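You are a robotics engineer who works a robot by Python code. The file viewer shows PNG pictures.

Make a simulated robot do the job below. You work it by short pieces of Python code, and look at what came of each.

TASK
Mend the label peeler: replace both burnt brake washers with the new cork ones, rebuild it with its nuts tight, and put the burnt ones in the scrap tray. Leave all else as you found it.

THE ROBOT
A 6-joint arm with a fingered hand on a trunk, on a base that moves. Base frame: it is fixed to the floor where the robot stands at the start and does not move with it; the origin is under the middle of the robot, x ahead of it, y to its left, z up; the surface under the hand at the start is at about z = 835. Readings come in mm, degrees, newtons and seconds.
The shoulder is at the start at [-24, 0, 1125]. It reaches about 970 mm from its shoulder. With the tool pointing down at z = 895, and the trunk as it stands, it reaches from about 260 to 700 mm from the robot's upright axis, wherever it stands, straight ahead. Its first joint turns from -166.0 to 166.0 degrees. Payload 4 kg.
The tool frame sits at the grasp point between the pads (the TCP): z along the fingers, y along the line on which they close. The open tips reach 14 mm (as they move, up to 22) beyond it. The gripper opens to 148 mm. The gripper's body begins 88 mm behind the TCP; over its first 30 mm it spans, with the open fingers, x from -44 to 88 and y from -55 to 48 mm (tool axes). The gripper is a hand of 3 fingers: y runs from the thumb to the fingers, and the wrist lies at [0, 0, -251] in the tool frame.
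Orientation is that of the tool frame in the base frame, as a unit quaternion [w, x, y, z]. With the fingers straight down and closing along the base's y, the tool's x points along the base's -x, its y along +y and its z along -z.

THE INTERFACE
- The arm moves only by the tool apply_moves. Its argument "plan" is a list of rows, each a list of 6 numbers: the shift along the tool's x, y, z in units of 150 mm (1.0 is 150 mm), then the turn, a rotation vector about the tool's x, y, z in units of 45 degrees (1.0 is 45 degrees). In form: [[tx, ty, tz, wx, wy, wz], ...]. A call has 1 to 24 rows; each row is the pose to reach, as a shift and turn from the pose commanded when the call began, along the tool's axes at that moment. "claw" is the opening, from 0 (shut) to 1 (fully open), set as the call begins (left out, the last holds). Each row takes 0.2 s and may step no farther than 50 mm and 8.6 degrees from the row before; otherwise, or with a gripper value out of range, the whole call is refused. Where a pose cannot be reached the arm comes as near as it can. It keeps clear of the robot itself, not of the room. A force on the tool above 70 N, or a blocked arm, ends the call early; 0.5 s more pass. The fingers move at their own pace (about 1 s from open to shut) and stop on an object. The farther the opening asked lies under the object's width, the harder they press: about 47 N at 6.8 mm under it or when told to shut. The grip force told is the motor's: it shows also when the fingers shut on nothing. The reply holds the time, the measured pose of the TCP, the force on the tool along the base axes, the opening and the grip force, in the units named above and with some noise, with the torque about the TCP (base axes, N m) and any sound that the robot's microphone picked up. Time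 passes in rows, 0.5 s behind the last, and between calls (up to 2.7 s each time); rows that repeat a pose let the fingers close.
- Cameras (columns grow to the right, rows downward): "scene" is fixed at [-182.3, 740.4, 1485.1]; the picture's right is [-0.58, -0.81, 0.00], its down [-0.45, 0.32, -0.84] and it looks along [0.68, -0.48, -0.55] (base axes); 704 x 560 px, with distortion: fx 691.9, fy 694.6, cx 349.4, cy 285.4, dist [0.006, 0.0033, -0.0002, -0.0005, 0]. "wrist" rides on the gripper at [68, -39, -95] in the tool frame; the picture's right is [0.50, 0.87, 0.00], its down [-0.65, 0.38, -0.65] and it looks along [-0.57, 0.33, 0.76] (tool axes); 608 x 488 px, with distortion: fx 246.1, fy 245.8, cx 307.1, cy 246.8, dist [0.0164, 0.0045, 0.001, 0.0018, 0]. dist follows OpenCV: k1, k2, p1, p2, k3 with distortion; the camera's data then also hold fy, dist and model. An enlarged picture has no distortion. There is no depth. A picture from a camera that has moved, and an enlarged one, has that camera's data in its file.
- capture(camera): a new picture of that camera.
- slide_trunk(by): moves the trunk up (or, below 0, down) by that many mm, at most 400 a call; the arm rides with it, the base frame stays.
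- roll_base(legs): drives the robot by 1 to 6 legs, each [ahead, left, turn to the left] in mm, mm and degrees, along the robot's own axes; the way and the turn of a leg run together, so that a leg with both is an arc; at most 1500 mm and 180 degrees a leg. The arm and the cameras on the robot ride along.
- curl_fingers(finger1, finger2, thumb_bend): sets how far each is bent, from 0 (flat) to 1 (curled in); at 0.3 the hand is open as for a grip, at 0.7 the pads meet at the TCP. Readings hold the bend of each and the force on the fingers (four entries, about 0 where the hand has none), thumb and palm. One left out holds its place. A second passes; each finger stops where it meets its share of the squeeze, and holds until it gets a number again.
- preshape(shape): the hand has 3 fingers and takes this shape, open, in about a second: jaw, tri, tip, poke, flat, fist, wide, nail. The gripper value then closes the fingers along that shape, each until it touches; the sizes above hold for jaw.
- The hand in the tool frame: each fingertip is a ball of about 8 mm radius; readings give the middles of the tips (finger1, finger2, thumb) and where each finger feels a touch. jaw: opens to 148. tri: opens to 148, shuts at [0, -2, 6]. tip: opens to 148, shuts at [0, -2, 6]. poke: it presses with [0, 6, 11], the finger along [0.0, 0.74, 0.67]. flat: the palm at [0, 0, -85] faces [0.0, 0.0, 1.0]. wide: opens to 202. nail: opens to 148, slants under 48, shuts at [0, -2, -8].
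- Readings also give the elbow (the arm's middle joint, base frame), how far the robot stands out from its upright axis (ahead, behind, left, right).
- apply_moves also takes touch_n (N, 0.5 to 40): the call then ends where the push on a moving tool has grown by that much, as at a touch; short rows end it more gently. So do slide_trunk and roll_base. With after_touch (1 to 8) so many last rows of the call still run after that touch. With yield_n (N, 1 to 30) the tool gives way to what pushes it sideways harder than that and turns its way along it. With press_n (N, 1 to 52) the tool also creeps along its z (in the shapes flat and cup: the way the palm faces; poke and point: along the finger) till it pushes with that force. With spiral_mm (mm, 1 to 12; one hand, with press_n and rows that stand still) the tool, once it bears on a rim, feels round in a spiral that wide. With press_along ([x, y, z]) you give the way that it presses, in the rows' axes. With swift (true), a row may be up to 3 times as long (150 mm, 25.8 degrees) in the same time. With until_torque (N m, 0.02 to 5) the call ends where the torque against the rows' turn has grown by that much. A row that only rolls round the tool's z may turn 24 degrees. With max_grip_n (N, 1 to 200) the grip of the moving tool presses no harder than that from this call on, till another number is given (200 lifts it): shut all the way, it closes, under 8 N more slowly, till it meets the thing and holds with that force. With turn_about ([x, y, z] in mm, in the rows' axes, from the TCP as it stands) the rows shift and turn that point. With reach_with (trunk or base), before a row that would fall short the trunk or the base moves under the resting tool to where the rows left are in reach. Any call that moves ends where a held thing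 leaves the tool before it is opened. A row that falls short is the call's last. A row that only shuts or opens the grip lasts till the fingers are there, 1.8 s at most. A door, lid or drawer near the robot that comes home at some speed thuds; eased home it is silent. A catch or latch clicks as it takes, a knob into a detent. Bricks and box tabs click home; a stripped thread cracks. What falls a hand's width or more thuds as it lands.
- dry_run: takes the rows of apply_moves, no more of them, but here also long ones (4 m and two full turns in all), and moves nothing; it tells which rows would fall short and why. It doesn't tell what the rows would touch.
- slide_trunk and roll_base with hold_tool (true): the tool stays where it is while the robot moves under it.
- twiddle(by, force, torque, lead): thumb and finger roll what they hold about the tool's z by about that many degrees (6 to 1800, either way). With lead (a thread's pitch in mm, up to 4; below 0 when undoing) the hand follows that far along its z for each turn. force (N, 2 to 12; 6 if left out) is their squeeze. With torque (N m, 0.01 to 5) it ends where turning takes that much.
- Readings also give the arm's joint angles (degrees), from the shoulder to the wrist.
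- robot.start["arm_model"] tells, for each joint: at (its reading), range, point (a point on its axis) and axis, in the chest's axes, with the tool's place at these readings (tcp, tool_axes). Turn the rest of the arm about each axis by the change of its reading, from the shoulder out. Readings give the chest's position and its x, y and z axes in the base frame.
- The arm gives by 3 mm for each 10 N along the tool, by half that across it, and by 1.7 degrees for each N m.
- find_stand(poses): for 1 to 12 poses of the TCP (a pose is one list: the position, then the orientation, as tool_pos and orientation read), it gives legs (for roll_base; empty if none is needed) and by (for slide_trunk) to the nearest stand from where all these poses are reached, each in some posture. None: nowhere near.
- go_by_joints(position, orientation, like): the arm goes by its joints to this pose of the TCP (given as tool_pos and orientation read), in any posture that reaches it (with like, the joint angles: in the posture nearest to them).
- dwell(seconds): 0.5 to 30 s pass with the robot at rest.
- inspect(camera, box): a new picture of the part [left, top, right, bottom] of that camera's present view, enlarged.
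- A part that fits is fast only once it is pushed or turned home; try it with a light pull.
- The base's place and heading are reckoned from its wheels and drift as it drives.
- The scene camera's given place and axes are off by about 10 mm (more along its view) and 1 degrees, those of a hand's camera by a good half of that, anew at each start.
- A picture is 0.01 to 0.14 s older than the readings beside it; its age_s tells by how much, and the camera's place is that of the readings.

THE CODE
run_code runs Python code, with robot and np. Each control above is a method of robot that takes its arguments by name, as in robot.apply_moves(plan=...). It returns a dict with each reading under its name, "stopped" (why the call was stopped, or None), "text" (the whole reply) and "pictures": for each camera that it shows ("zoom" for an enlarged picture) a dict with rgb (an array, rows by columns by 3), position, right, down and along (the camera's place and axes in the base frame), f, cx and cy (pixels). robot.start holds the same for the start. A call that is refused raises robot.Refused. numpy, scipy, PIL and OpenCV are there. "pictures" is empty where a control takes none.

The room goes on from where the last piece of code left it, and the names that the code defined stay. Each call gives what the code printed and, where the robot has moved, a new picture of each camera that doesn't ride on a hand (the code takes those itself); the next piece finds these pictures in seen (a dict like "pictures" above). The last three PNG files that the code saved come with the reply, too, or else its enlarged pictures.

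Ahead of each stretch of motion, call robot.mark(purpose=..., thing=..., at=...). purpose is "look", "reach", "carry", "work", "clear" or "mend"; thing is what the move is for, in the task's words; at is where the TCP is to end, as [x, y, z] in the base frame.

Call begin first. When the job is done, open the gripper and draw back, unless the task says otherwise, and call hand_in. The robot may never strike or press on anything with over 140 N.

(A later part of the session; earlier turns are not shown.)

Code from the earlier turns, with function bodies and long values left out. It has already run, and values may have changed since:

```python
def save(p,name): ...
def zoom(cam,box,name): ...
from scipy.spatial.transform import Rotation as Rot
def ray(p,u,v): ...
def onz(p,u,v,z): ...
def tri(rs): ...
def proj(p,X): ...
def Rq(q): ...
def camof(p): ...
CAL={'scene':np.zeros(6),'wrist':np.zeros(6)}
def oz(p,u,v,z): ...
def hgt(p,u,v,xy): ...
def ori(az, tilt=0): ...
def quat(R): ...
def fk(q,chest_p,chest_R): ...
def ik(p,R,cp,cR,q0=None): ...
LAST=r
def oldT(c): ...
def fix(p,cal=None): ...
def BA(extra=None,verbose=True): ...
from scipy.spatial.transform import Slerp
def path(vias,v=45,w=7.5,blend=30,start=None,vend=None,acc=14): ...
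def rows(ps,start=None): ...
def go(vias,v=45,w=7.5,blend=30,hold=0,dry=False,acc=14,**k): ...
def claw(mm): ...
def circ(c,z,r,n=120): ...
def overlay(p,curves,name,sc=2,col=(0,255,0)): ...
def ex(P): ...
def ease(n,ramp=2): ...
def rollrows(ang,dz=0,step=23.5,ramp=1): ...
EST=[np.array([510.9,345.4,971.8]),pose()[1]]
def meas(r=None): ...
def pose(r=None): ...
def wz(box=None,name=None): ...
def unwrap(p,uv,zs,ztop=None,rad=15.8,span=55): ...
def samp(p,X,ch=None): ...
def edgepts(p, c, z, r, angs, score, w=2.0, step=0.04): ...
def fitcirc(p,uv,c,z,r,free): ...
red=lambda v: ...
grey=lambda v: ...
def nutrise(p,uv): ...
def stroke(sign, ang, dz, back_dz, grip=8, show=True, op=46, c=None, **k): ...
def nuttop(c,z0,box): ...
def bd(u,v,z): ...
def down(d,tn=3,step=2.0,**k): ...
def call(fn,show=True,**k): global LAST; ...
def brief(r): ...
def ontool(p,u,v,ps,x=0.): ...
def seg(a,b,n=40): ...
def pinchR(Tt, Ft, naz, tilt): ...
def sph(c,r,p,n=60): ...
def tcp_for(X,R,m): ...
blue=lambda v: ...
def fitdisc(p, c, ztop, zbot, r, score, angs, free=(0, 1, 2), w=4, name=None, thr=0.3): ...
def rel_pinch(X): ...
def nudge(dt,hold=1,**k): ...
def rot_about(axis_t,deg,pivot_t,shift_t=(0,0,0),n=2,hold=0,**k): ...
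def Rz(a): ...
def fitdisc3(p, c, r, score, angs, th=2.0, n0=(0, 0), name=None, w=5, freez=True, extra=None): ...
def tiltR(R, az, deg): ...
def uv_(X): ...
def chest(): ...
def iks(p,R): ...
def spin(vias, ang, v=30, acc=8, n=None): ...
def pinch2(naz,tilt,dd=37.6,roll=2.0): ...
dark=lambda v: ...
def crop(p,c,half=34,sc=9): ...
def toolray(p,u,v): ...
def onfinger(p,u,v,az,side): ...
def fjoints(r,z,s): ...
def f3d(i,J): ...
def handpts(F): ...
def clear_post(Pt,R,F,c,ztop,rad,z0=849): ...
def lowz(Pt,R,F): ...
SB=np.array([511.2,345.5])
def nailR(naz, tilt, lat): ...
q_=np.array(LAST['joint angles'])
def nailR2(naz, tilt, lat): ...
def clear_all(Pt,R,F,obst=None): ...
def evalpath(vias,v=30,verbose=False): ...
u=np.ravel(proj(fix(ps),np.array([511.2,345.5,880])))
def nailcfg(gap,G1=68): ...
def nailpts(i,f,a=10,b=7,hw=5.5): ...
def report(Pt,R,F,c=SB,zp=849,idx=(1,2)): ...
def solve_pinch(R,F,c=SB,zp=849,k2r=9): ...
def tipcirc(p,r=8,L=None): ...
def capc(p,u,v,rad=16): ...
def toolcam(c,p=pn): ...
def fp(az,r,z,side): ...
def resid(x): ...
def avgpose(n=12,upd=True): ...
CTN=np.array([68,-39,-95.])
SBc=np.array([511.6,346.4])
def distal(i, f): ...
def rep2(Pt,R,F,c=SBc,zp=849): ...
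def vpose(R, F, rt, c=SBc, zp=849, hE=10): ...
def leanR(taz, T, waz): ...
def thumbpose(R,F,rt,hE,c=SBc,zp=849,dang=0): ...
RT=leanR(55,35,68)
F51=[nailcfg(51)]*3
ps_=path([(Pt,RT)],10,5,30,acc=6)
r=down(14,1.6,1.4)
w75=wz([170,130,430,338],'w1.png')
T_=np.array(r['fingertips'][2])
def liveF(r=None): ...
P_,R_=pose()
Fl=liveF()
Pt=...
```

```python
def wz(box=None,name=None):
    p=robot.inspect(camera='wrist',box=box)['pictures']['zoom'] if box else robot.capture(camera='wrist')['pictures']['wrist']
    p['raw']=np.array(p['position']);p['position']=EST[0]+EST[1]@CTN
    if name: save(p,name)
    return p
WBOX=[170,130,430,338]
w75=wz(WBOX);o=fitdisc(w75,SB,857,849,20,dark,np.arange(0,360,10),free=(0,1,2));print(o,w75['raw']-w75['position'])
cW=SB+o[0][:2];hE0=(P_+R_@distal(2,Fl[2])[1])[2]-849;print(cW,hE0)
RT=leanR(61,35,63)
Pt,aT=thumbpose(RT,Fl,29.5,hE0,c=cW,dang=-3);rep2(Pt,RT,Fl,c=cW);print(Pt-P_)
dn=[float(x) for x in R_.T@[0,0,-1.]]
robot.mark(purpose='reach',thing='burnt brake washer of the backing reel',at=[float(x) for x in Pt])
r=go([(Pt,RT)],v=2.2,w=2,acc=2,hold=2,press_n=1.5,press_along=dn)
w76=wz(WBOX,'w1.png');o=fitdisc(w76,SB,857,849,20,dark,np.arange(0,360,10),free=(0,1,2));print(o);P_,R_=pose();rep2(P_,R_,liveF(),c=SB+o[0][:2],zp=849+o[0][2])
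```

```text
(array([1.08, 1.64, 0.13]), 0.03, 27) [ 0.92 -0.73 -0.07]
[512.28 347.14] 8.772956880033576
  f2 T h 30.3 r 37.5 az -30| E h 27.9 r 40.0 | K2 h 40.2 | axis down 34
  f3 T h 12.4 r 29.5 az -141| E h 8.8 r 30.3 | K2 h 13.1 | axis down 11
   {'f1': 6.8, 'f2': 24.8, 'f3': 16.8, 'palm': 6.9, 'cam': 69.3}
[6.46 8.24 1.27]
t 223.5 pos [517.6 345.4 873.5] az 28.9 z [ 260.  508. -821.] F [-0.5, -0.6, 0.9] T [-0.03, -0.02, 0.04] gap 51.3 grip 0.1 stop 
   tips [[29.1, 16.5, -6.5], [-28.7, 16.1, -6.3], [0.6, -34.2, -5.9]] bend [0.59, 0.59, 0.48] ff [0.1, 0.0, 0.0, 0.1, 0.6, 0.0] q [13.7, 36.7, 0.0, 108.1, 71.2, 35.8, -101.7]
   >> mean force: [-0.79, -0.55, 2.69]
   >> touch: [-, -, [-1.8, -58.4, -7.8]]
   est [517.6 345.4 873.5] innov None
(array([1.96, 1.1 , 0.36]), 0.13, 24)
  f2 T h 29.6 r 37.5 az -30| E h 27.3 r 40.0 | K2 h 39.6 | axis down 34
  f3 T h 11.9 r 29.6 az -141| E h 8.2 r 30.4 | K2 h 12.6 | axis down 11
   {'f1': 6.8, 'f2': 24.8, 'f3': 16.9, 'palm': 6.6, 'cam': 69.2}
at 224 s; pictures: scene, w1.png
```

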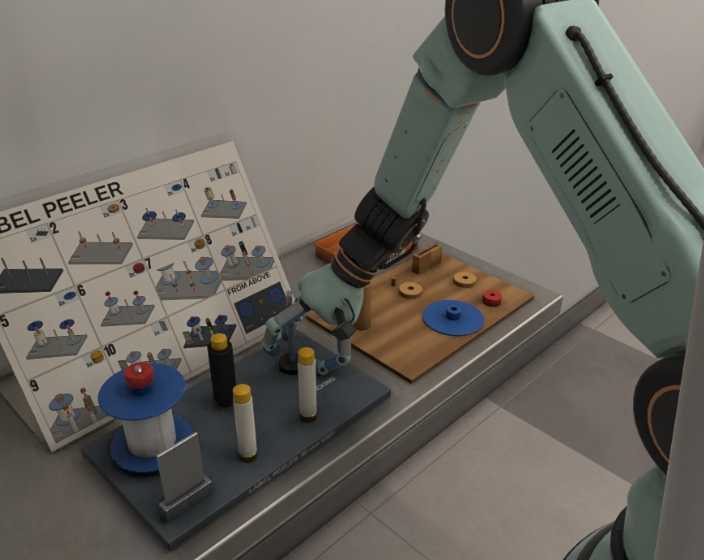

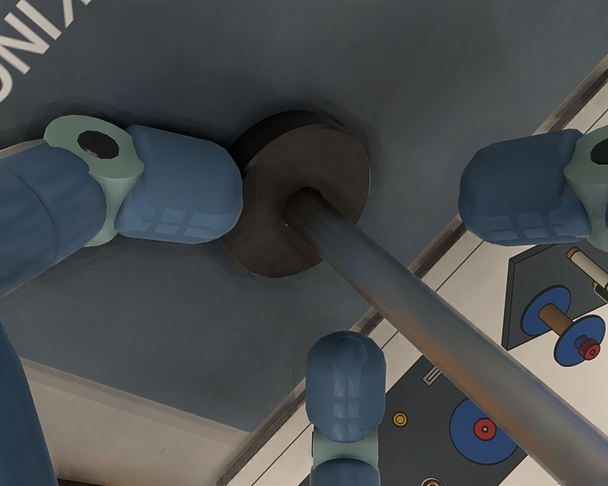

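```python
P_,R_=pose();a3=np.r_[aT,0]
r=go([(P_+a3*2.6+[0,0,.5],R_)],v=1.5,acc=2,hold=2)
def status(name='w1.png'):
    p=wz(WBOX,name);o=fitdisc(p,SB,857,849,20,dark,np.arange(0,360,10),free=(0,1,2));print('washer',o)
    P_,R_=pose();rep2(P_,R_,liveF(),c=SB+o[0][:2],zp=849+o[0][2])
    for i,t in enumerate(LAST.get('touch',[]) or []):
        if t is not None and not isinstance(t,str):
            X=P_+R_@np.array(t);print('  touch',i,'h %.1f r %.1f'%(X[2]-849-o[0][2],np.hypot(*(X[:2]-SB-o[0][:2]))),'from tip',np.array(t)-LAST['fingertips'][i])
    return p
w77=status()
```

```text
t 224.6 pos [518.3 346.2 873.7] az 28.9 z [ 260.  508. -821.] F [-2.6, -2.4, 0.7] T [-0.06, 0.08, 0.0] gap 51.4 grip 0.0 stop 
   tips [[29.1, 16.5, -6.5], [-28.7, 16.1, -6.3], [-0.2, -34.9, -6.1]] bend [0.59, 0.59, 0.47] ff [0.1, 0.1, 0.0, 0.0, 3.2, 0.0] q [13.6, 36.8, 0.0, 107.9, 71.1, 35.9, -101.4]
   >> mean force: [-2.31, -1.67, 1.22]
   >> touch: [-, -, [-4.5, -30.9, 2.1]]
   est [519.62 347.03 874.  ] innov [-1.32 -0.83 -0.3 ]
washer (array([ 2.48,  2.03, -0.03]), 0.07, 23)
  f2 T h 30.5 r 38.4 az -28| E h 28.2 r 41.0 | K2 h 40.5 | axis down 34
  f3 T h 12.6 r 28.7 az -140| E h 8.9 r 29.4 | K2 h 13.1 | axis down 11
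   {'f1': 5.5, 'f2': 25.7, 'f3': 16.0, 'palm': 5.3, 'cam': 67.6}
  touch 2 h 6.6 r 21.3 from tip [-4.3  4.   8.2]
at 225 s; pictures: scene, w1.png
```

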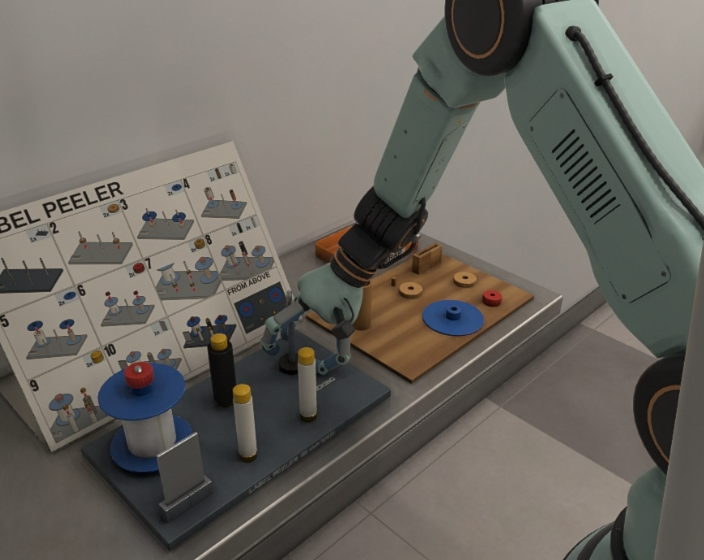

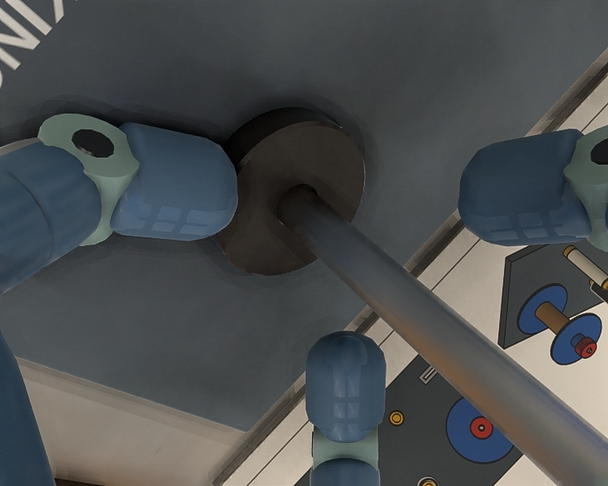

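```python
P_,R_=pose()
robot.mark(purpose='work',thing='burnt brake washer of the backing reel',at=[float(x) for x in P_+[0,0,3]])
r=call('apply_moves',plan=rows([(P_-a3*.6+[0,0,1.5],R_),(P_-a3*.6+[0,0,3.2],R_)]))
w78=status('w1.png');s78=zoom('scene',[int(u[0]-30),int(u[1]-15),int(u[0]+60),int(u[1]+57)],'s1.png')
```

```text
t 225.3 pos [518.5 346.6 875.6] az 28.8 z [ 259.  510. -820.] F [-1.5, -2.2, -0.6] T [0.0, 0.03, 0.01] gap 51.8 grip 0.0 stop 
   tips [[29.1, 16.5, -6.5], [-28.7, 16.1, -6.3], [0.3, -34.8, -6.1]] bend [0.59, 0.59, 0.48] ff [0.0, 0.0, 0.0, 0.1, 2.9, 0.0] q [13.6, 36.5, 0.0, 108.0, 70.9, 36.0, -101.2]
   >> touch: [-, -, [-5.1, -31.2, 2.7]]
   est [519.16 346.66 877.2 ] innov [-0.66 -0.06 -1.6 ]
washer (array([2.36, 1.51, 1.09]), 0.06, 23)
  f2 T h 32.6 r 38.1 az -28| E h 30.2 r 40.6 | K2 h 42.5 | axis down 34
  f3 T h 14.7 r 28.7 az -141| E h 11.1 r 29.5 | K2 h 15.2 | axis down 11
   {'f1': 5.9, 'f2': 25.4, 'f3': 16.0, 'palm': 5.3, 'cam': 67.9}
  touch 2 h 7.9 r 21.4 from tip [-5.4  3.6  8.8]
at 225 s; pictures: scene, w1.png, s1.png
```

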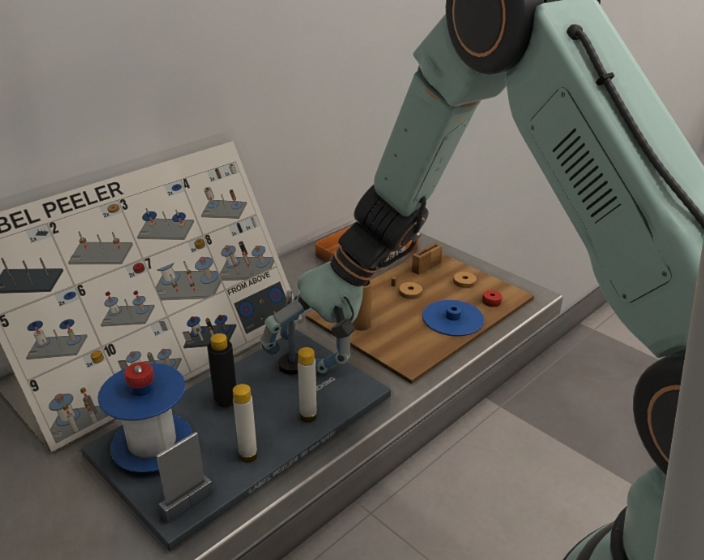

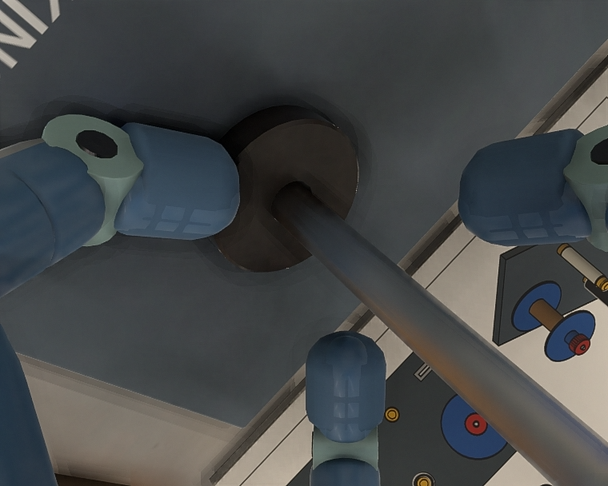

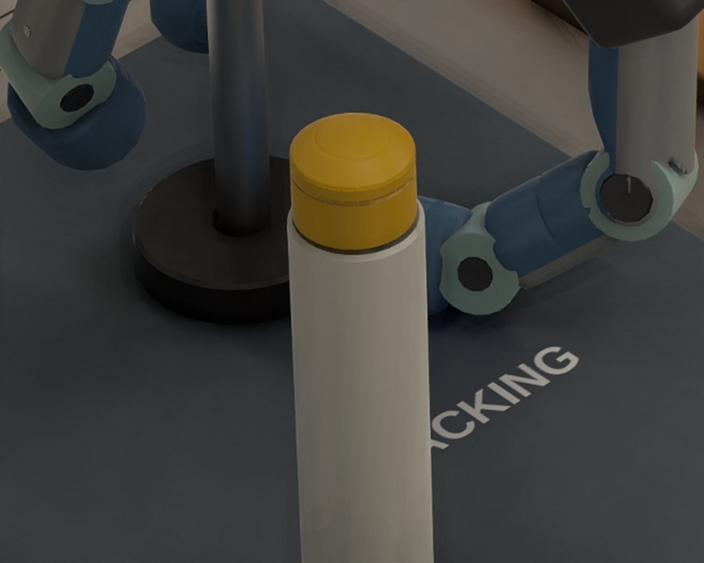

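```python
r=call('dwell',seconds=.6)
w79=status('w1.png')
for p_ in (w75,w77,w78,w79): print(fitdisc3(p_,np.r_[SB+[2,1.5],857],20,dark,np.arange(0,360,8),th=7.5,w=3))
```

```text
t 226.0 pos [518.4 346.5 875.5] az 28.8 z [ 259.  510. -820.] F [-2.8, -1.7, -1.1] T [-0.06, 0.03, -0.04] gap 51.3 grip 0.0 stop 
   tips [[29.1, 16.5, -6.5], [-28.7, 16.1, -6.3], [0.3, -34.8, -6.1]] bend [0.59, 0.59, 0.48] ff [0.1, 0.0, 0.0, 0.1, 2.9, 0.1] q [13.6, 36.5, 0.0, 108.0, 70.9, 36.0, -101.2]
   >> mean force: [-2.47, -1.95, -0.68]
   >> touch: [-, -, [-4.8, -31.1, 2.7]]
   est [519.16 346.66 877.2 ] innov [-0.76 -0.16 -1.7 ]
washer (array([2.31, 1.46, 1.43]), 0.08, 22)
  f2 T h 32.3 r 38.1 az -28| E h 29.9 r 40.7 | K2 h 42.2 | axis down 34
  f3 T h 14.4 r 28.7 az -141| E h 10.7 r 29.4 | K2 h 14.8 | axis down 11
   {'f1': 5.8, 'f2': 25.4, 'f3': 16.0, 'palm': 5.2, 'cam': 67.8}
  touch 2 h 7.7 r 21.2 from tip [-5.1  3.7  8.8]
(array([512.26, 347.12, 857.29,   0.58,  -1.54]), array([-0.03, -0.01,  1.  ]), 0.06, 34)
(array([513.78, 347.64, 856.95,  -0.06,  -1.6 ]), array([-0.03,  0.  ,  1.  ]), 0.07, 30)
(array([514.14, 347.18, 857.47,  -0.31,  -2.21]), array([-0.04,  0.01,  1.  ]), 0.09, 28)
(array([514.3 , 347.27, 857.54,  -0.59,  -2.36]), array([-0.04,  0.01,  1.  ]), 0.09, 29)
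at 226 s; pictures: scene, w1.png
```

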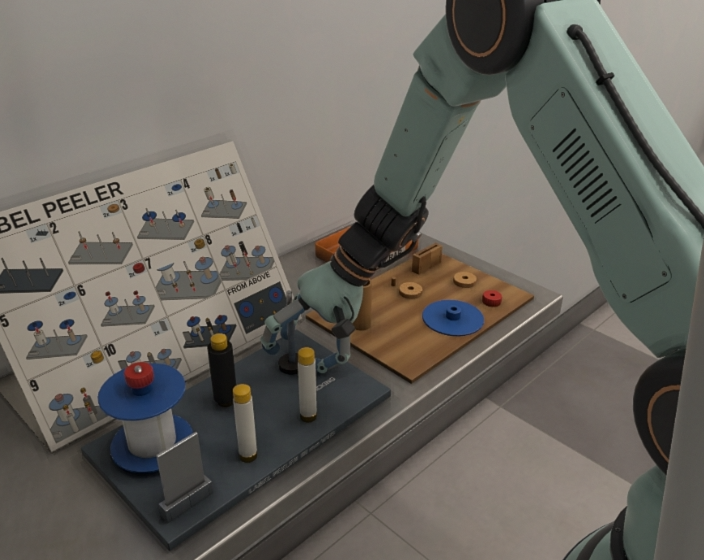

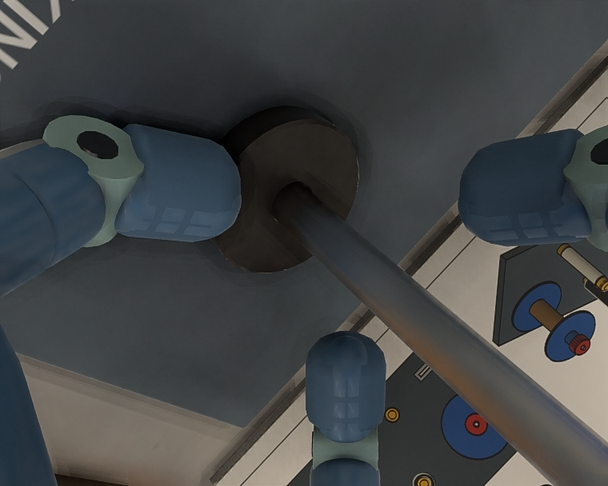

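```python
def hmodel(Pt,R,F,c,zp=849,show=True):
    # heights over the plate and distances from the spindle, with the measured nail corner and knuckle
    out=[]
    for i in range(3):
        T,E,K,ax,do,et=distal(i,F[i]);W=lambda X:Pt+R@X;rr=lambda X:np.hypot(*(W(X)[:2]-c));h=lambda X:W(X)[2]-zp
        N=sorted([T+8.7*ax+3.3*do+k*5*et for k in (-1,1)],key=h);Nm=(N[0]+N[1])/2
        out.append((h(T),rr(T),h(N[0]),min(rr(N[0]),rr(N[1]),rr(Nm)),h(K)-11.9))
        if show: print('  f%d T h %.1f r %.1f | nail h %.1f r %.1f | knuckle h %.1f'%((i+1,)+out[-1]))
    if show: print('  ',clear_post(Pt,R,F,c,976.3,4.2))
    return np.array(out)
cW=np.array([512.6,346.9])
def place3(R,F,c,hT,e=0.):
    T=[R@distal(i,F[i])[0] for i in (0,1)];m=(T[0]+T[1])/2;hn=(R@[0,1,0])[:2];hn/=np.linalg.norm(hn)
    return np.r_[c+e*hn-m[:2],849+hT-m[2]]
for th in (21.5,23,24.5):
    R3=leanR(90,th,60);F3=[(32,6,10),(32,6,10),(10,-8,65)]
    Pt=place3(R3,F3,cW,9.1,0);print(th,Pt,clear_all(Pt,R3,F3),ik(Pt,R3,*chest(),q_)[0]);hmodel(Pt,R3,F3,cW)
R3=leanR(90,23,60);hn3=np.array([.5,.866,0])
Ph3=place3(R3,F3,cW,9.1+15,-9);print(Ph3)
for F in ([(10,-8,65)]*3,[(20,-8,65)]*3,[(22,6,10)]*2+[(10,-8,65)],[(37,6,10)]*2+[(10,-8,65)]): hmodel(Ph3,R3,F,cW)
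P_,R_=pose();VI=[(P_-a3*5+[0,0,9],R_,6),(Ph3,R3)]
for p_,Rk in path(VI,14,7,30,acc=8): print(p_,min(clear_post(p_,Rk,liveF(),cW,976.3,4.2).values()),lowz(p_,Rk,liveF())['f3'],clear_all(p_,Rk,liveF())[0])
```

```text
21.5 [504.06 332.1  857.82] [39.0, 111.1, 67.1, 61.5] [   9.72   35.4     0.    107.64   48.65   27.07 -104.53]
  f1 T h 9.1 r 27.7 | nail h 0.0 r 29.4 | knuckle h 18.6
  f2 T h 9.1 r 27.7 | nail h 0.0 r 29.4 | knuckle h 18.6
  f3 T h 12.6 r 29.3 | nail h 7.4 r 21.6 | knuckle h 2.1
   {'f1': 15.0, 'f2': 15.0, 'f3': 16.6, 'palm': 1.2, 'cam': 88.6}
23 [504.06 332.11 857.37] [38.7, 111.6, 68.3, 60.2] [  10.34   35.53    0.    108.2    52.8    27.36 -109.01]
  f1 T h 9.1 r 27.7 | nail h 0.0 r 29.4 | knuckle h 18.4
  f2 T h 9.1 r 27.7 | nail h 0.0 r 29.4 | knuckle h 18.4
  f3 T h 11.8 r 29.4 | nail h 6.8 r 21.6 | knuckle h 0.7
   {'f1': 15.0, 'f2': 15.0, 'f3': 16.7, 'palm': 3.8, 'cam': 90.2}
24.5 [504.08 332.14 856.92] [38.3, 112.2, 69.5, 58.8] [  10.96   35.69    0.    108.74   56.81   27.79 -113.38]
  f1 T h 9.1 r 27.7 | nail h 0.1 r 29.5 | knuckle h 18.2
  f2 T h 9.1 r 27.7 | nail h 0.1 r 29.5 | knuckle h 18.2
  f3 T h 11.1 r 29.5 | nail h 6.2 r 21.5 | knuckle h -0.6
   {'f1': 15.0, 'f2': 15.0, 'f3': 16.8, 'palm': 6.4, 'cam': 91.8}
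[499.56 324.32 872.37]
  f1 T h 32.7 r 26.1 | nail h 22.9 r 20.1 | knuckle h 33.6
  f2 T h 32.7 r 26.1 | nail h 22.9 r 20.1 | knuckle h 33.6
  f3 T h 26.8 r 38.4 | nail h 21.8 r 30.6 | knuckle h 15.7
   {'f1': 13.4, 'f2': 13.4, 'f3': 25.7, 'palm': 12.8, 'cam': 97.6}
  f1 T h 34.6 r 26.5 | nail h 24.8 r 18.5 | knuckle h 35.5
  f2 T h 34.6 r 26.5 | nail h 24.8 r 18.5 | knuckle h 35.5
  f3 T h 22.9 r 47.6 | nail h 17.9 r 39.8 | knuckle h 11.8
   {'f1': 13.8, 'f2': 13.8, 'f3': 34.9, 'palm': 12.8, 'cam': 97.6}
  f1 T h 22.1 r 23.4 | nail h 13.1 r 20.0 | knuckle h 31.4
  f2 T h 22.1 r 23.4 | nail h 13.1 r 20.0 | knuckle h 31.4
  f3 T h 26.8 r 38.4 | nail h 21.8 r 30.6 | knuckle h 15.7
   {'f1': 10.7, 'f2': 10.7, 'f3': 25.7, 'palm': 12.8, 'cam': 97.6}
  f1 T h 25.1 r 32.7 | nail h 16.0 r 32.5 | knuckle h 34.4
  f2 T h 25.1 r 32.7 | nail h 16.0 r 32.5 | knuckle h 34.4
  f3 T h 26.8 r 38.4 | nail h 21.8 r 30.6 | knuckle h 15.7
   {'f1': 20.0, 'f2': 20.0, 'f3': 25.7, 'palm': 12.8, 'cam': 97.6}
[516.07 344.07 883.57] 7.5 862.1 21.6
[512.18 339.75 883.48] 8.4 863.0 27.3
[508.51 335.26 880.25] 9.0 860.7 34.2
[504.85 330.78 877.02] 11.4 858.5 39.5
[501.36 326.52 873.95] 12.3 856.7 31.7
[499.56 324.32 872.37] 12.8 855.9 28.1
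at 226 s; pictures: none, as the robot has not moved
```

```python
Ph3=place3(R3,F3,cW,9.1+16,-8);VI=[(P_-a3*5+[0,0,9],R_,6),(Ph3,R3)]
robot.mark(purpose='reach',thing='burnt brake washer of the backing reel',at=[float(x) for x in Ph3])
r=go(VI,v=14,w=7,acc=8)
r=call('apply_moves',plan=[[0]*6],claw=claw(4))
w80=wz(WBOX,'w0.png')
```

```text
t 227.8 pos [499.5 324.4 873. ] az 60.4 z [ 202.  342. -918.] F [-0.5, -0.9, 0.0] T [0.0, 0.0, 0.02] gap 51.2 grip 0.1 stop 
   tips [[29.1, 16.5, -6.5], [-28.7, 16.1, -6.3], [0.3, -34.8, -6.1]] bend [0.59, 0.59, 0.48] ff [0.1, 0.0, 0.0, 0.0, 0.0, 0.1] q [11.3, 33.3, 0.0, 109.4, 52.2, 28.4, -109.3]
   est [499.84 324.87 873.22] innov [-0.56 -0.79 -0.37]
t 232.9 pos [499.3 324.6 872.9] az 60.2 z [ 201.  344. -917.] F [0.4, -1.4, -0.2] T [0.03, 0.01, 0.0] gap 26.7 grip 10.0 stop 
   tips [[5.9, 1.2, -11.2], [-5.8, -0.5, -11.8], [0.0, -25.4, -9.2]] bend [0.76, 0.76, 0.52] ff [0.0, 0.1, 0.0, 0.1, 0.0, 0.1] q [11.3, 33.3, 0.0, 109.4, 52.1, 28.4, -109.1]
   >> mean force: [0.11, 0.07, 0.06]
   est [499.62 324.76 873.09] innov [-0.54 -0.27 -0.32]
at 233 s; pictures: scene, w0.png
```

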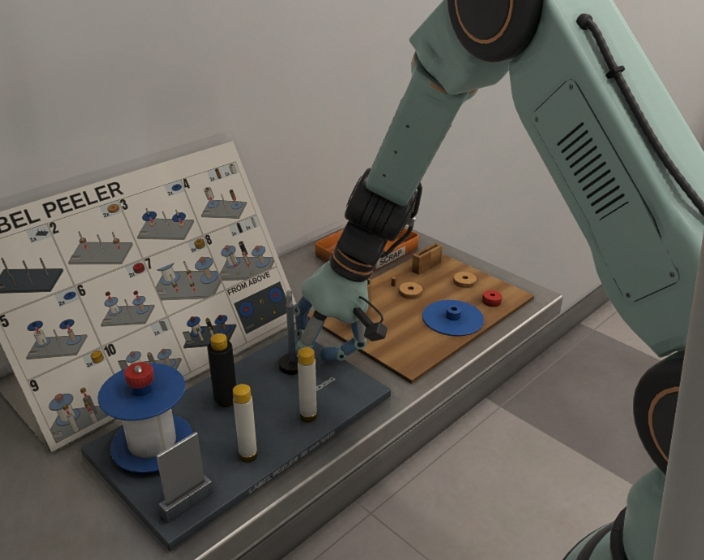

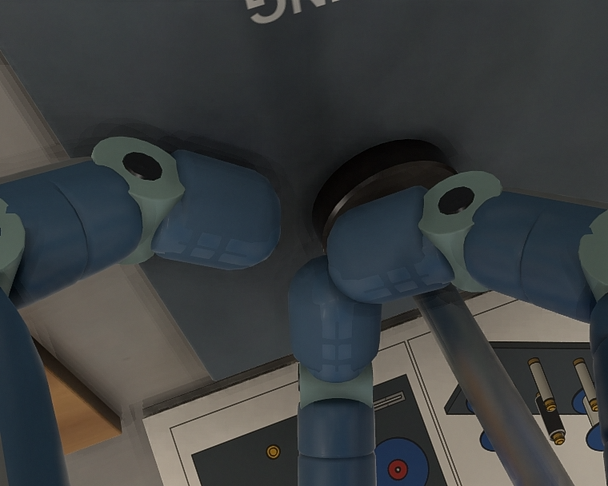

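```python
r=call('apply_moves',plan=[[0]*6],claw=claw(7.5))
w80=wz(WBOX,'w0.png')
```

```text
t 236.4 pos [499.3 324.6 872.9] az 60.2 z [ 201.  344. -917.] F [-0.3, 0.4, 0.0] T [-0.02, 0.01, 0.03] gap 9.0 grip 0.1 stop 
   tips [[8.9, 4.8, -8.6], [-9.9, 5.6, -8.8], [0.2, -12.6, -8.3]] bend [0.74, 0.74, 0.61] ff [0.0, 0.1, 0.0, 0.0, 0.0, 0.1] q [11.3, 33.3, 0.0, 109.4, 52.1, 28.4, -109.1]
   >> mean force: [-0.12, 0.09, 0.06]
   est [499.49 324.7  873.02] innov [-0.32 -0.16 -0.19]
at 236 s; pictures: scene, w0.png
```

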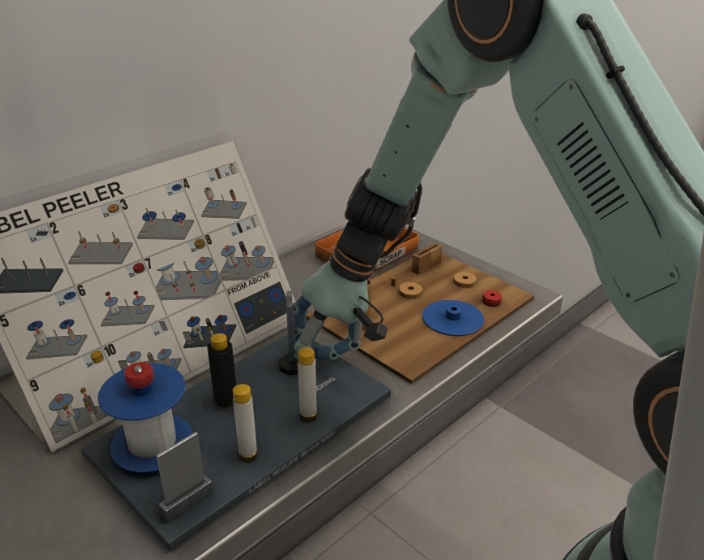

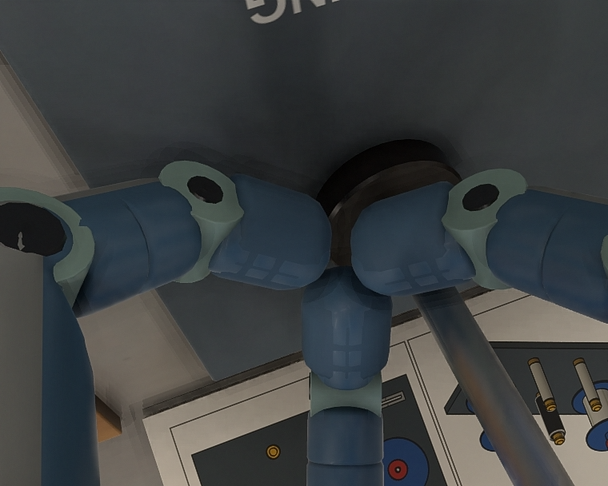

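```python
r=call('curl_fingers',finger1=.545,finger2=.545)
w81=wz(WBOX,'w0.png')
o=fitdisc(w81,SB,857,849,20,dark,np.arange(0,360,10),free=(0,1,2));print(o)
```

```text
t 237.7 pos [499.3 324.6 872.9] az 60.2 z [ 201.  344. -917.] F [0.3, -0.7, -0.5] T [-0.03, 0.01, 0.03] gap 23.3 grip 0.1 stop 
   tips [[25.7, 14.9, 1.1], [-25.3, 14.6, 0.9], [-0.3, -12.0, -8.0]] bend [0.6, 0.6, 0.62] ff [0.0, 0.0, 0.0, 0.0, 0.0, 0.1] q [11.3, 33.3, 0.0, 109.4, 52.1, 28.4, -109.1]
   >> mean force: [0.18, -0.02, 0.08]
   est [499.42 324.66 872.97] innov [-0.19 -0.1  -0.12]
(array([-0.43, -0.34,  0.14]), 0.11, 21)
at 238 s; pictures: scene, w0.png
```

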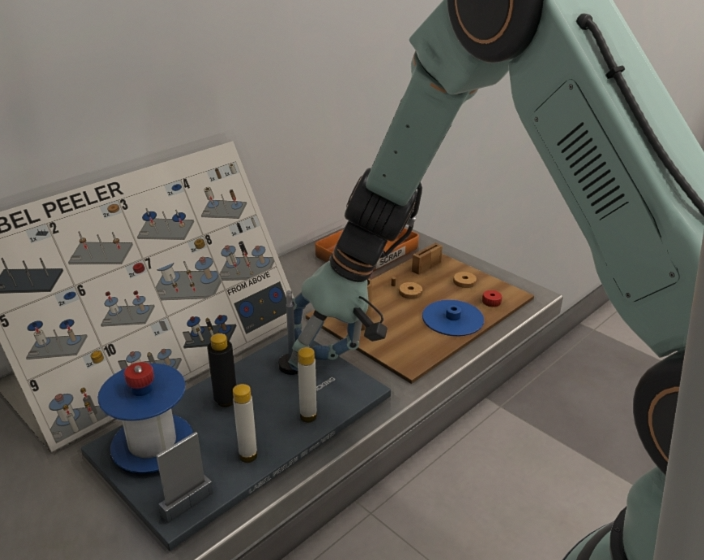

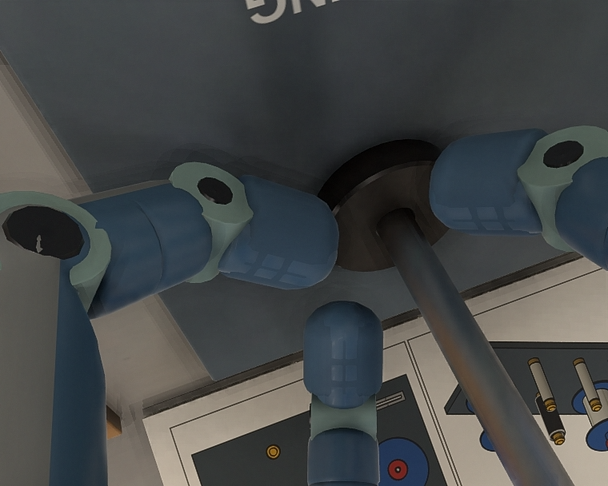

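```python
cW=SB+o[0][:2];F3=[(32,6,10),(32,6,10),(12,-8,65)];F3o=[(36.7,6,10),(36.7,6,10),(12,-8,65)]
R3=leanR(90,22.5,60);Pg=place3(R3,F3,cW,9.1,0);hmodel(Pg,R3,F3,cW);hmodel(Pg,R3,F3o,cW)
P_,R_=pose()
r=go([(Pg+[0,0,13],R3,4),(Pg+[0,0,5],R3)],v=4,acc=3,hold=1)
def st3(name='w1.png',zt=857):
    p=wz(WBOX,name);o=fitdisc(p,SB,zt,zt-8,20,dark,np.arange(0,360,8),free=(0,1,2));print('washer',o)
    P_,R_=pose();hmodel(P_,R_,liveF(),SB+o[0][:2],zp=zt-8+o[0][2])
    for i,t in enumerate(LAST.get('touch',[]) or []):
        if t is not None and not isinstance(t,str):
            X=P_+R_@np.array(t);print('  touch',i,'h %.1f r %.1f'%(X[2]-(zt-8)-o[0][2],np.hypot(*(X[:2]-SB-o[0][:2]))),'from tip',np.array(t)-LAST['fingertips'][i])
    m=P_+R_@((np.array(LAST['fingertips'][0])+LAST['fingertips'][1])/2);d=np.r_[SB+o[0][:2]-m[:2],0];print('  washer from pinch middle: along hn %.1f, along x %.1f'%(d@hn3,d@R_[:,0]))
    return p,o
w82,o=st3()
```

```text
f1 T h 9.1 r 27.7 | nail h 0.0 r 29.4 | knuckle h 18.5
  f2 T h 9.1 r 27.7 | nail h 0.0 r 29.4 | knuckle h 18.5
  f3 T h 11.3 r 31.2 | nail h 6.2 r 23.4 | knuckle h 0.4
   {'f1': 15.0, 'f2': 15.0, 'f3': 18.5, 'palm': 2.9, 'cam': 89.7}
  f1 T h 10.0 r 31.9 | nail h 0.9 r 34.0 | knuckle h 19.4
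  f2 T h 10.0 r 31.9 | nail h 0.9 r 34.0 | knuckle h 19.4
  f3 T h 11.3 r 31.2 | nail h 6.2 r 23.4 | knuckle h 0.4
   {'f1': 19.2, 'f2': 19.2, 'f3': 18.5, 'palm': 2.9, 'cam': 89.7}
t 238.9 pos [504.3 331.4 862.2] az 60.3 z [ 191.  329. -925.] F [-0.1, -1.3, 0.5] T [-0.01, 0.01, -0.01] gap 31.7 grip 0.0 stop 
   tips [[33.1, 19.3, 5.9], [-33.1, 19.0, 6.3], [-0.3, -12.0, -8.0]] bend [0.54, 0.54, 0.59] ff [0.1, 0.1, 0.1, 0.0, 0.0, 0.0] q [10.2, 34.9, 0.0, 108.3, 50.7, 27.4, -107.0]
   est [503.68 331.09 862.3 ] innov [ 2.07  1.03 -0.32]
washer (array([ 1.42,  0.53, -0.56]), 0.1, 30)
  f1 T h 15.7 r 33.6 | nail h 6.6 r 35.7 | knuckle h 25.0
  f2 T h 15.4 r 32.9 | nail h 6.3 r 35.0 | knuckle h 24.7
  f3 T h 16.7 r 31.6 | nail h 11.6 r 23.8 | knuckle h 5.8
   {'f1': 20.9, 'f2': 20.2, 'f3': 18.9, 'palm': 3.1, 'cam': 90.1}
  washer from pinch middle: along hn -2.6, along x -0.3
at 239 s; pictures: scene, w1.png
```

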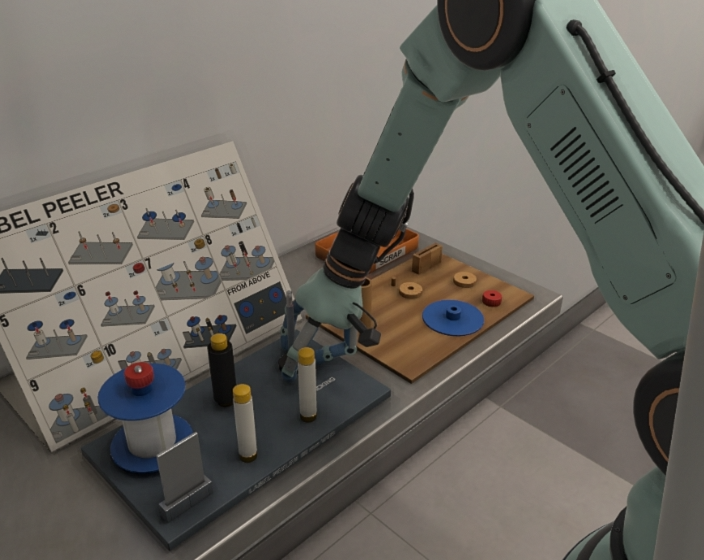

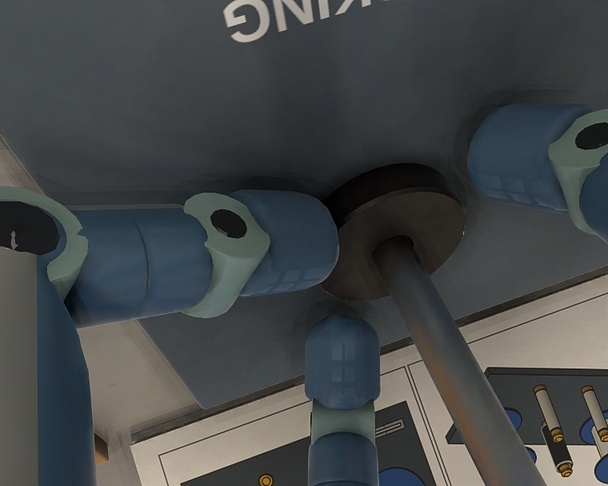

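```python
def onf(p,u,v,az,side):
    q=toolcam(np.array(CAL['wrist'],float),p);o,d=ray(q,u,v);a=np.radians(az);er=np.array([np.cos(a),np.sin(a),0]);et=np.array([-np.sin(a),np.cos(a),0])
    s=(side-o@et)/(d@et);X=o+s*d;return np.array([X@er,X[2]])
print('w80',onf(w80,205,189,270,11.3),onf(w80,28,226,270,10.2))
print('w81',onf(w81,214,190,270,11.3),onf(w81,43,232,270,10.2))
print('w82',onf(w82,229,222,270,11.3),onf(w82,22,228,270,10.2),'f1',onf(w82,594,135,30,-11.3))
s82=zoom('scene',[int(u[0]-30),int(u[1]-35),int(u[0]+80),int(u[1]+53)],'s1.png')
```

```text
w80 [ 34.86 -16.21] [ 54.85 -39.44]
w81 [ 33.36 -15.33] [ 52.95 -39.44]
w82 [ 29.55 -22.05] [ 55.31 -40.19] f1 [ 52.19 -13.14]
at 239 s; pictures: s1.png
```

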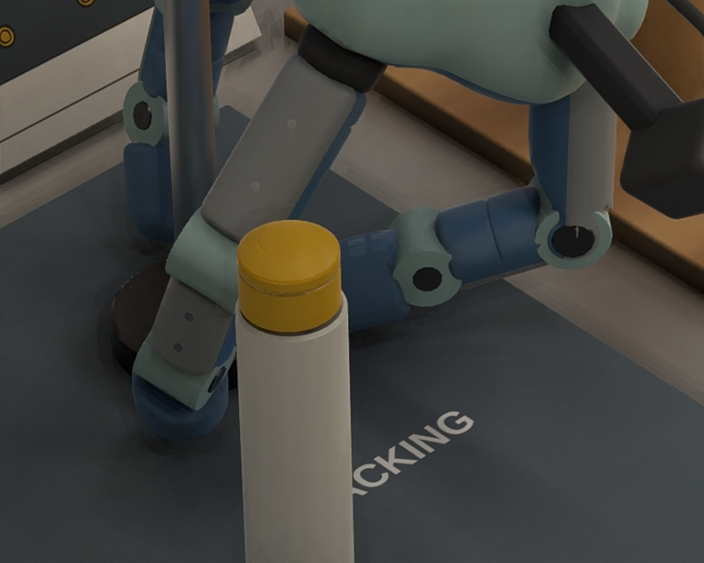

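```python
SL=[36,36,51]
def liveF(r=None):
    r=r or LAST;return [(np.hypot(t[0],t[1]),t[2],s) for t,s in zip(r['fingertips'],SL)]
cW=SB+o[0][:2];F3=[(31.5,6,38),(31.5,6,38),(12,-8,51)];F3o=liveF()
for th in (22.5,26,29,32):
    R3=leanR(90,th,60);Pg=place3(R3,F3,cW,10.5,0);print(th,Pg);hmodel(Pg,R3,F3,cW)
```

```text
22.5 [504.2  331.44 859.02]
  f1 T h 10.5 r 27.3 | nail h 0.1 r 24.8 | knuckle h 17.7
  f2 T h 10.5 r 27.3 | nail h 0.1 r 24.8 | knuckle h 17.7
  f3 T h 12.8 r 31.0 | nail h 6.0 r 24.7 | knuckle h 7.3
   {'f1': 14.6, 'f2': 14.6, 'f3': 18.3, 'palm': 2.7, 'cam': 89.5}
26 [504.23 331.49 857.99]
  f1 T h 10.5 r 27.3 | nail h 0.0 r 24.9 | knuckle h 17.6
  f2 T h 10.5 r 27.3 | nail h 0.0 r 24.9 | knuckle h 17.6
  f3 T h 10.9 r 31.1 | nail h 4.5 r 24.4 | knuckle h 4.1
   {'f1': 14.6, 'f2': 14.6, 'f3': 18.4, 'palm': 8.7, 'cam': 93.2}
29 [504.28 331.58 857.11]
  f1 T h 10.5 r 27.3 | nail h 0.0 r 25.0 | knuckle h 17.5
  f2 T h 10.5 r 27.3 | nail h 0.0 r 25.0 | knuckle h 17.5
  f3 T h 9.3 r 31.1 | nail h 3.2 r 24.0 | knuckle h 1.3
   {'f1': 14.6, 'f2': 14.6, 'f3': 18.4, 'palm': 13.9, 'cam': 96.1}
32 [504.35 331.71 856.24]
  f1 T h 10.5 r 27.3 | nail h 0.1 r 25.1 | knuckle h 17.3
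  f2 T h 10.5 r 27.3 | nail h 0.1 r 25.1 | knuckle h 17.3
  f3 T h 7.7 r 31.0 | nail h 2.0 r 23.6 | knuckle h -1.5
   {'f1': 14.6, 'f2': 14.6, 'f3': 18.3, 'palm': 18.9, 'cam': 98.9}
at 239 s; pictures: none, as the robot has not moved
```

```python
R3=leanR(90,26.5,60);Pg=place3(R3,F3,cW,10.5,1.0);hmodel(Pg,R3,F3o,cW)
P_,R_=pose()
pl=[((P_+Pg+[0,0,3])/2,Slerp([0,1],Rot.from_matrix([R_,R3]))(.5).as_matrix()),(Pg+[0,0,2.5],R3)]+[(Pg+[0,0,2.5-k],R3) for k in range(1,9)]
robot.mark(purpose='reach',thing='burnt brake washer of the backing reel',at=[float(x) for x in Pg])
r=call('apply_moves',plan=rows(pl),touch_n=1.6)
w83,o=st3()
```

```text
f1 T h 12.1 r 33.4 | nail h 1.7 r 32.1 | knuckle h 19.5
  f2 T h 11.7 r 33.3 | nail h 1.3 r 32.0 | knuckle h 19.1
  f3 T h 10.6 r 30.1 | nail h 4.3 r 23.3 | knuckle h 3.6
   {'f1': 20.7, 'f2': 20.6, 'f3': 17.4, 'palm': 8.6, 'cam': 92.9}
t 240.8 pos [503.1 332.4 857.7] az 60.0 z [ 220.  385. -897.] F [0.3, -0.2, 0.2] T [-0.04, -0.06, 0.03] gap 31.7 grip 0.1 stop stopped in row 7: the force on the tool changed by as much as was asked; the commanded pos
   tips [[33.1, 19.3, 5.9], [-33.1, 19.0, 6.3], [-0.3, -12.0, -8.0]] bend [0.54, 0.54, 0.59] ff [0.0, 0.5, 0.0, 0.0, 0.0, 0.0] q [11.7, 35.8, 0.0, 109.4, 61.3, 28.7, -118.3]
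   >> touch: [-, [-35.0, 15.2, 15.3], -]
   est [503.1 332.4 857.7] innov None
washer (array([-0.73,  0.08,  0.44]), 0.06, 28)
  f1 T h 11.5 r 33.3 | nail h 1.1 r 32.2 | knuckle h 18.9
  f2 T h 11.0 r 33.6 | nail h 0.6 r 32.5 | knuckle h 18.4
  f3 T h 10.1 r 29.4 | nail h 3.7 r 22.7 | knuckle h 3.2
   {'f1': 20.6, 'f2': 20.9, 'f3': 16.7, 'palm': 7.6, 'cam': 91.9}
  touch 1 h 1.2 r 35.6 from tip [-1.9 -3.8  9. ]
  washer from pinch middle: along hn -4.8, along x 0.2
at 241 s; pictures: scene, w1.png
```

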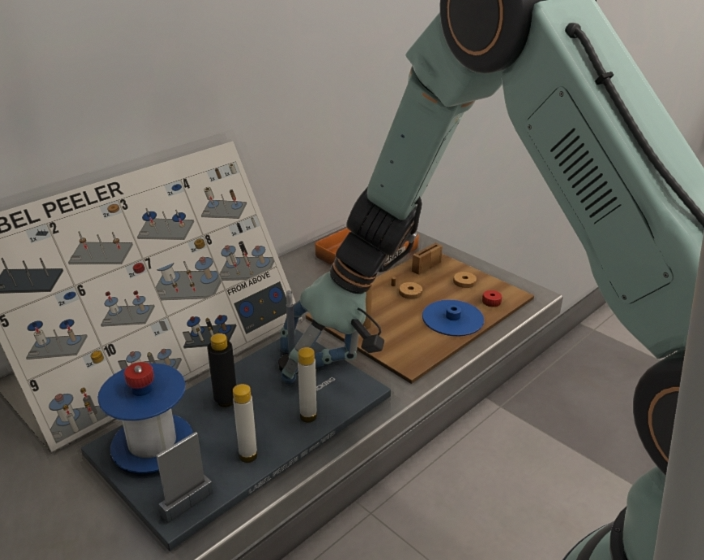

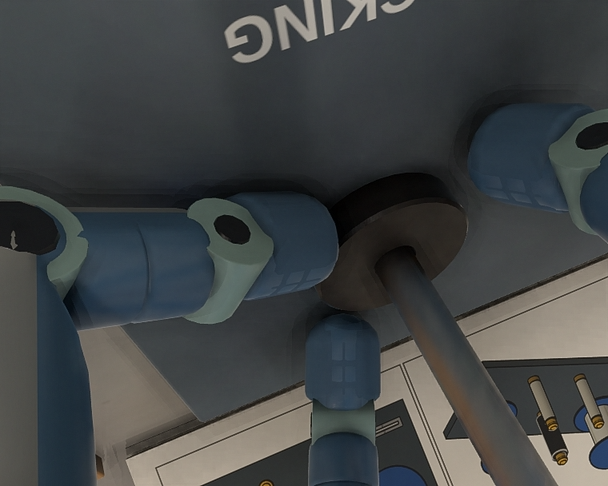

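```python
SL=[38,38,48]
P_,R_=pose();mt_=np.array([0,15.6,6.]);M=P_+R_@mt_
R3=tiltR(R_,60,3.5)
# finger 2 is 0.5 mm lower than finger 1: level them
R3=Rot.from_rotvec(np.radians(.4)*hn3*np.sign(np.cross(hn3,-R_[:,0])[2])).as_matrix()@R3
cW=SB+o[0][:2];zpl=849+o[0][2]+.6
Mn=np.r_[M[:2]-hn3[:2]*.6,zpl+10.7];Pg=Mn-R3@mt_;print(Pg-P_);hmodel(Pg,R3,[(31,6,39),(31,6,39),(12,-8,48)],cW,zp=zpl)
r=go([(Pg,R3)],v=2,w=2.5,acc=3)
robot.mark(purpose='work',thing='burnt brake washer of the backing reel',at=[float(x) for x in Pg])
r=call('curl_fingers',finger1=.583,finger2=.583)
w84,o=st3()
```

```text
[-0.22 -0.42  0.49]
  f1 T h 10.5 r 26.7 | nail h 0.0 r 24.5 | knuckle h 17.3
  f2 T h 10.8 r 27.1 | nail h 0.3 r 25.0 | knuckle h 17.7
  f3 T h 9.1 r 30.0 | nail h 2.8 r 23.2 | knuckle h 2.0
   {'f1': 14.0, 'f2': 14.4, 'f3': 17.3, 'palm': 14.1, 'cam': 96.1}
t 241.5 pos [503. 332. 858.] az 60.2 z [ 250.  426. -870.] F [0.0, 0.0, -0.1] T [0.0, 0.0, 0.03] gap 31.7 grip 0.1 stop 
   tips [[33.1, 19.3, 5.9], [-33.1, 19.0, 6.3], [-0.3, -12.0, -8.0]] bend [0.54, 0.54, 0.59] ff [0.0, 0.0, 0.1, 0.1, 0.1, 0.0] q [13.1, 36.1, 0.0, 110.7, 69.3, 30.2, -127.3]
   est [502.93 331.99 858.11] innov [ 0.12  0.02 -0.19]
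t 242.8 pos [504.4 330.7 860. ] az 60.2 z [ 250.  428. -869.] F [-0.9, 1.0, 2.6] T [0.07, 0.03, 0.03] gap 24.0 grip 0.7 stop 
   tips [[26.4, 14.8, 5.6], [-28.0, 16.0, 6.3], [-0.3, -12.0, -8.0]] bend [0.59, 0.57, 0.59] ff [1.3, 0.0, 0.0, 0.1, 0.0, 0.0] q [13.1, 36.0, 0.0, 110.7, 69.2, 30.4, -127.2]
   >> mean force: [-0.21, 0.1, 0.55]
   >> touch: [[26.4, 10.2, 14.8], -, -]
   est [503.96 331.09 859.43] innov [ 1.47 -1.29  1.89]
washer (array([ 0.79, -0.86,  0.88]), 0.23, 32)
  f1 T h 12.1 r 26.4 | nail h 1.6 r 24.2 | knuckle h 19.0
  f2 T h 12.2 r 27.8 | nail h 1.7 r 25.9 | knuckle h 19.2
  f3 T h 10.6 r 30.1 | nail h 4.2 r 23.3 | knuckle h 3.5
   {'f1': 13.7, 'f2': 15.1, 'f3': 17.4, 'palm': 14.1, 'cam': 96.3}
  touch 0 h 1.6 r 26.6 from tip [ 0.  -4.6  9.2]
  washer from pinch middle: along hn -0.6, along x 0.6
at 243 s; pictures: scene, w1.png
```

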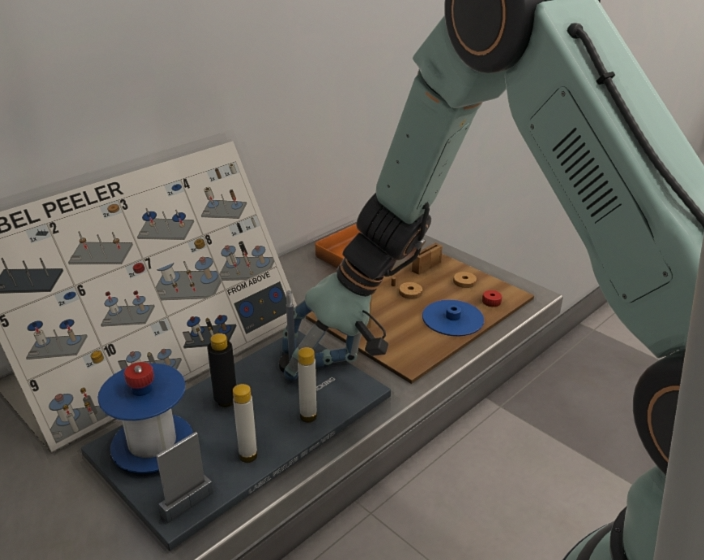

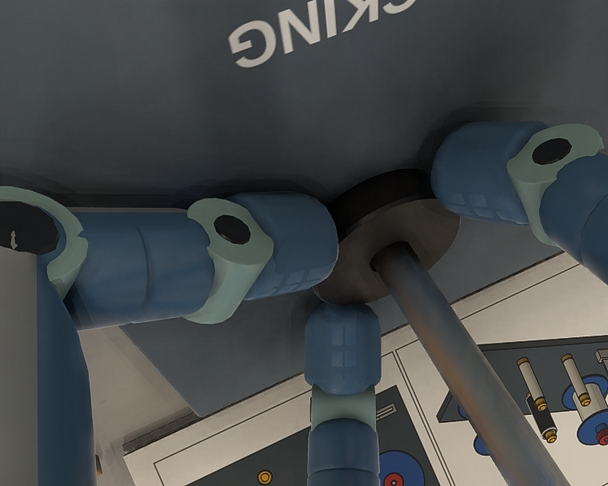

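```python
r=call('curl_fingers',finger2=.588)
w85,o=st3('w0.png');w85z=wz([285,185,385,265],'w1.png')
s85=zoom('scene',[int(u[0]-35),int(u[1]-15),int(u[0]+35),int(u[1]+41)],'s1.png')
```

```text
t 244.1 pos [504.4 330.4 859.9] az 60.2 z [ 250.  428. -869.] F [-0.5, 0.1, 1.6] T [0.02, 0.0, 0.02] gap 25.4 grip 0.5 stop 
   tips [[27.2, 14.9, 5.6], [-27.1, 15.9, 6.0], [-0.3, -12.0, -8.0]] bend [0.58, 0.57, 0.59] ff [1.4, 0.0, 0.1, 0.1, 0.0, 0.0] q [13.1, 36.0, 0.0, 110.7, 69.1, 30.4, -127.2]
   >> mean force: [-0.21, 0.21, 1.31]
   >> touch: [[28.1, 11.0, 16.2], -, -]
   est [504.13 330.81 859.62] innov [ 0.44 -0.69  0.47]
washer (array([ 0.59, -0.99,  1.05]), 0.23, 34)
  f1 T h 12.3 r 26.7 | nail h 1.8 r 24.6 | knuckle h 19.2
  f2 T h 12.3 r 27.4 | nail h 1.8 r 25.5 | knuckle h 19.3
  f3 T h 10.6 r 30.1 | nail h 4.2 r 23.3 | knuckle h 3.5
   {'f1': 14.0, 'f2': 14.7, 'f3': 17.4, 'palm': 14.1, 'cam': 96.0}
  touch 0 h 0.8 r 27.9 from tip [ 0.9 -3.9 10.6]
  washer from pinch middle: along hn -0.6, along x 0.1
at 244 s; pictures: scene, w0.png, w1.png, s1.png
```

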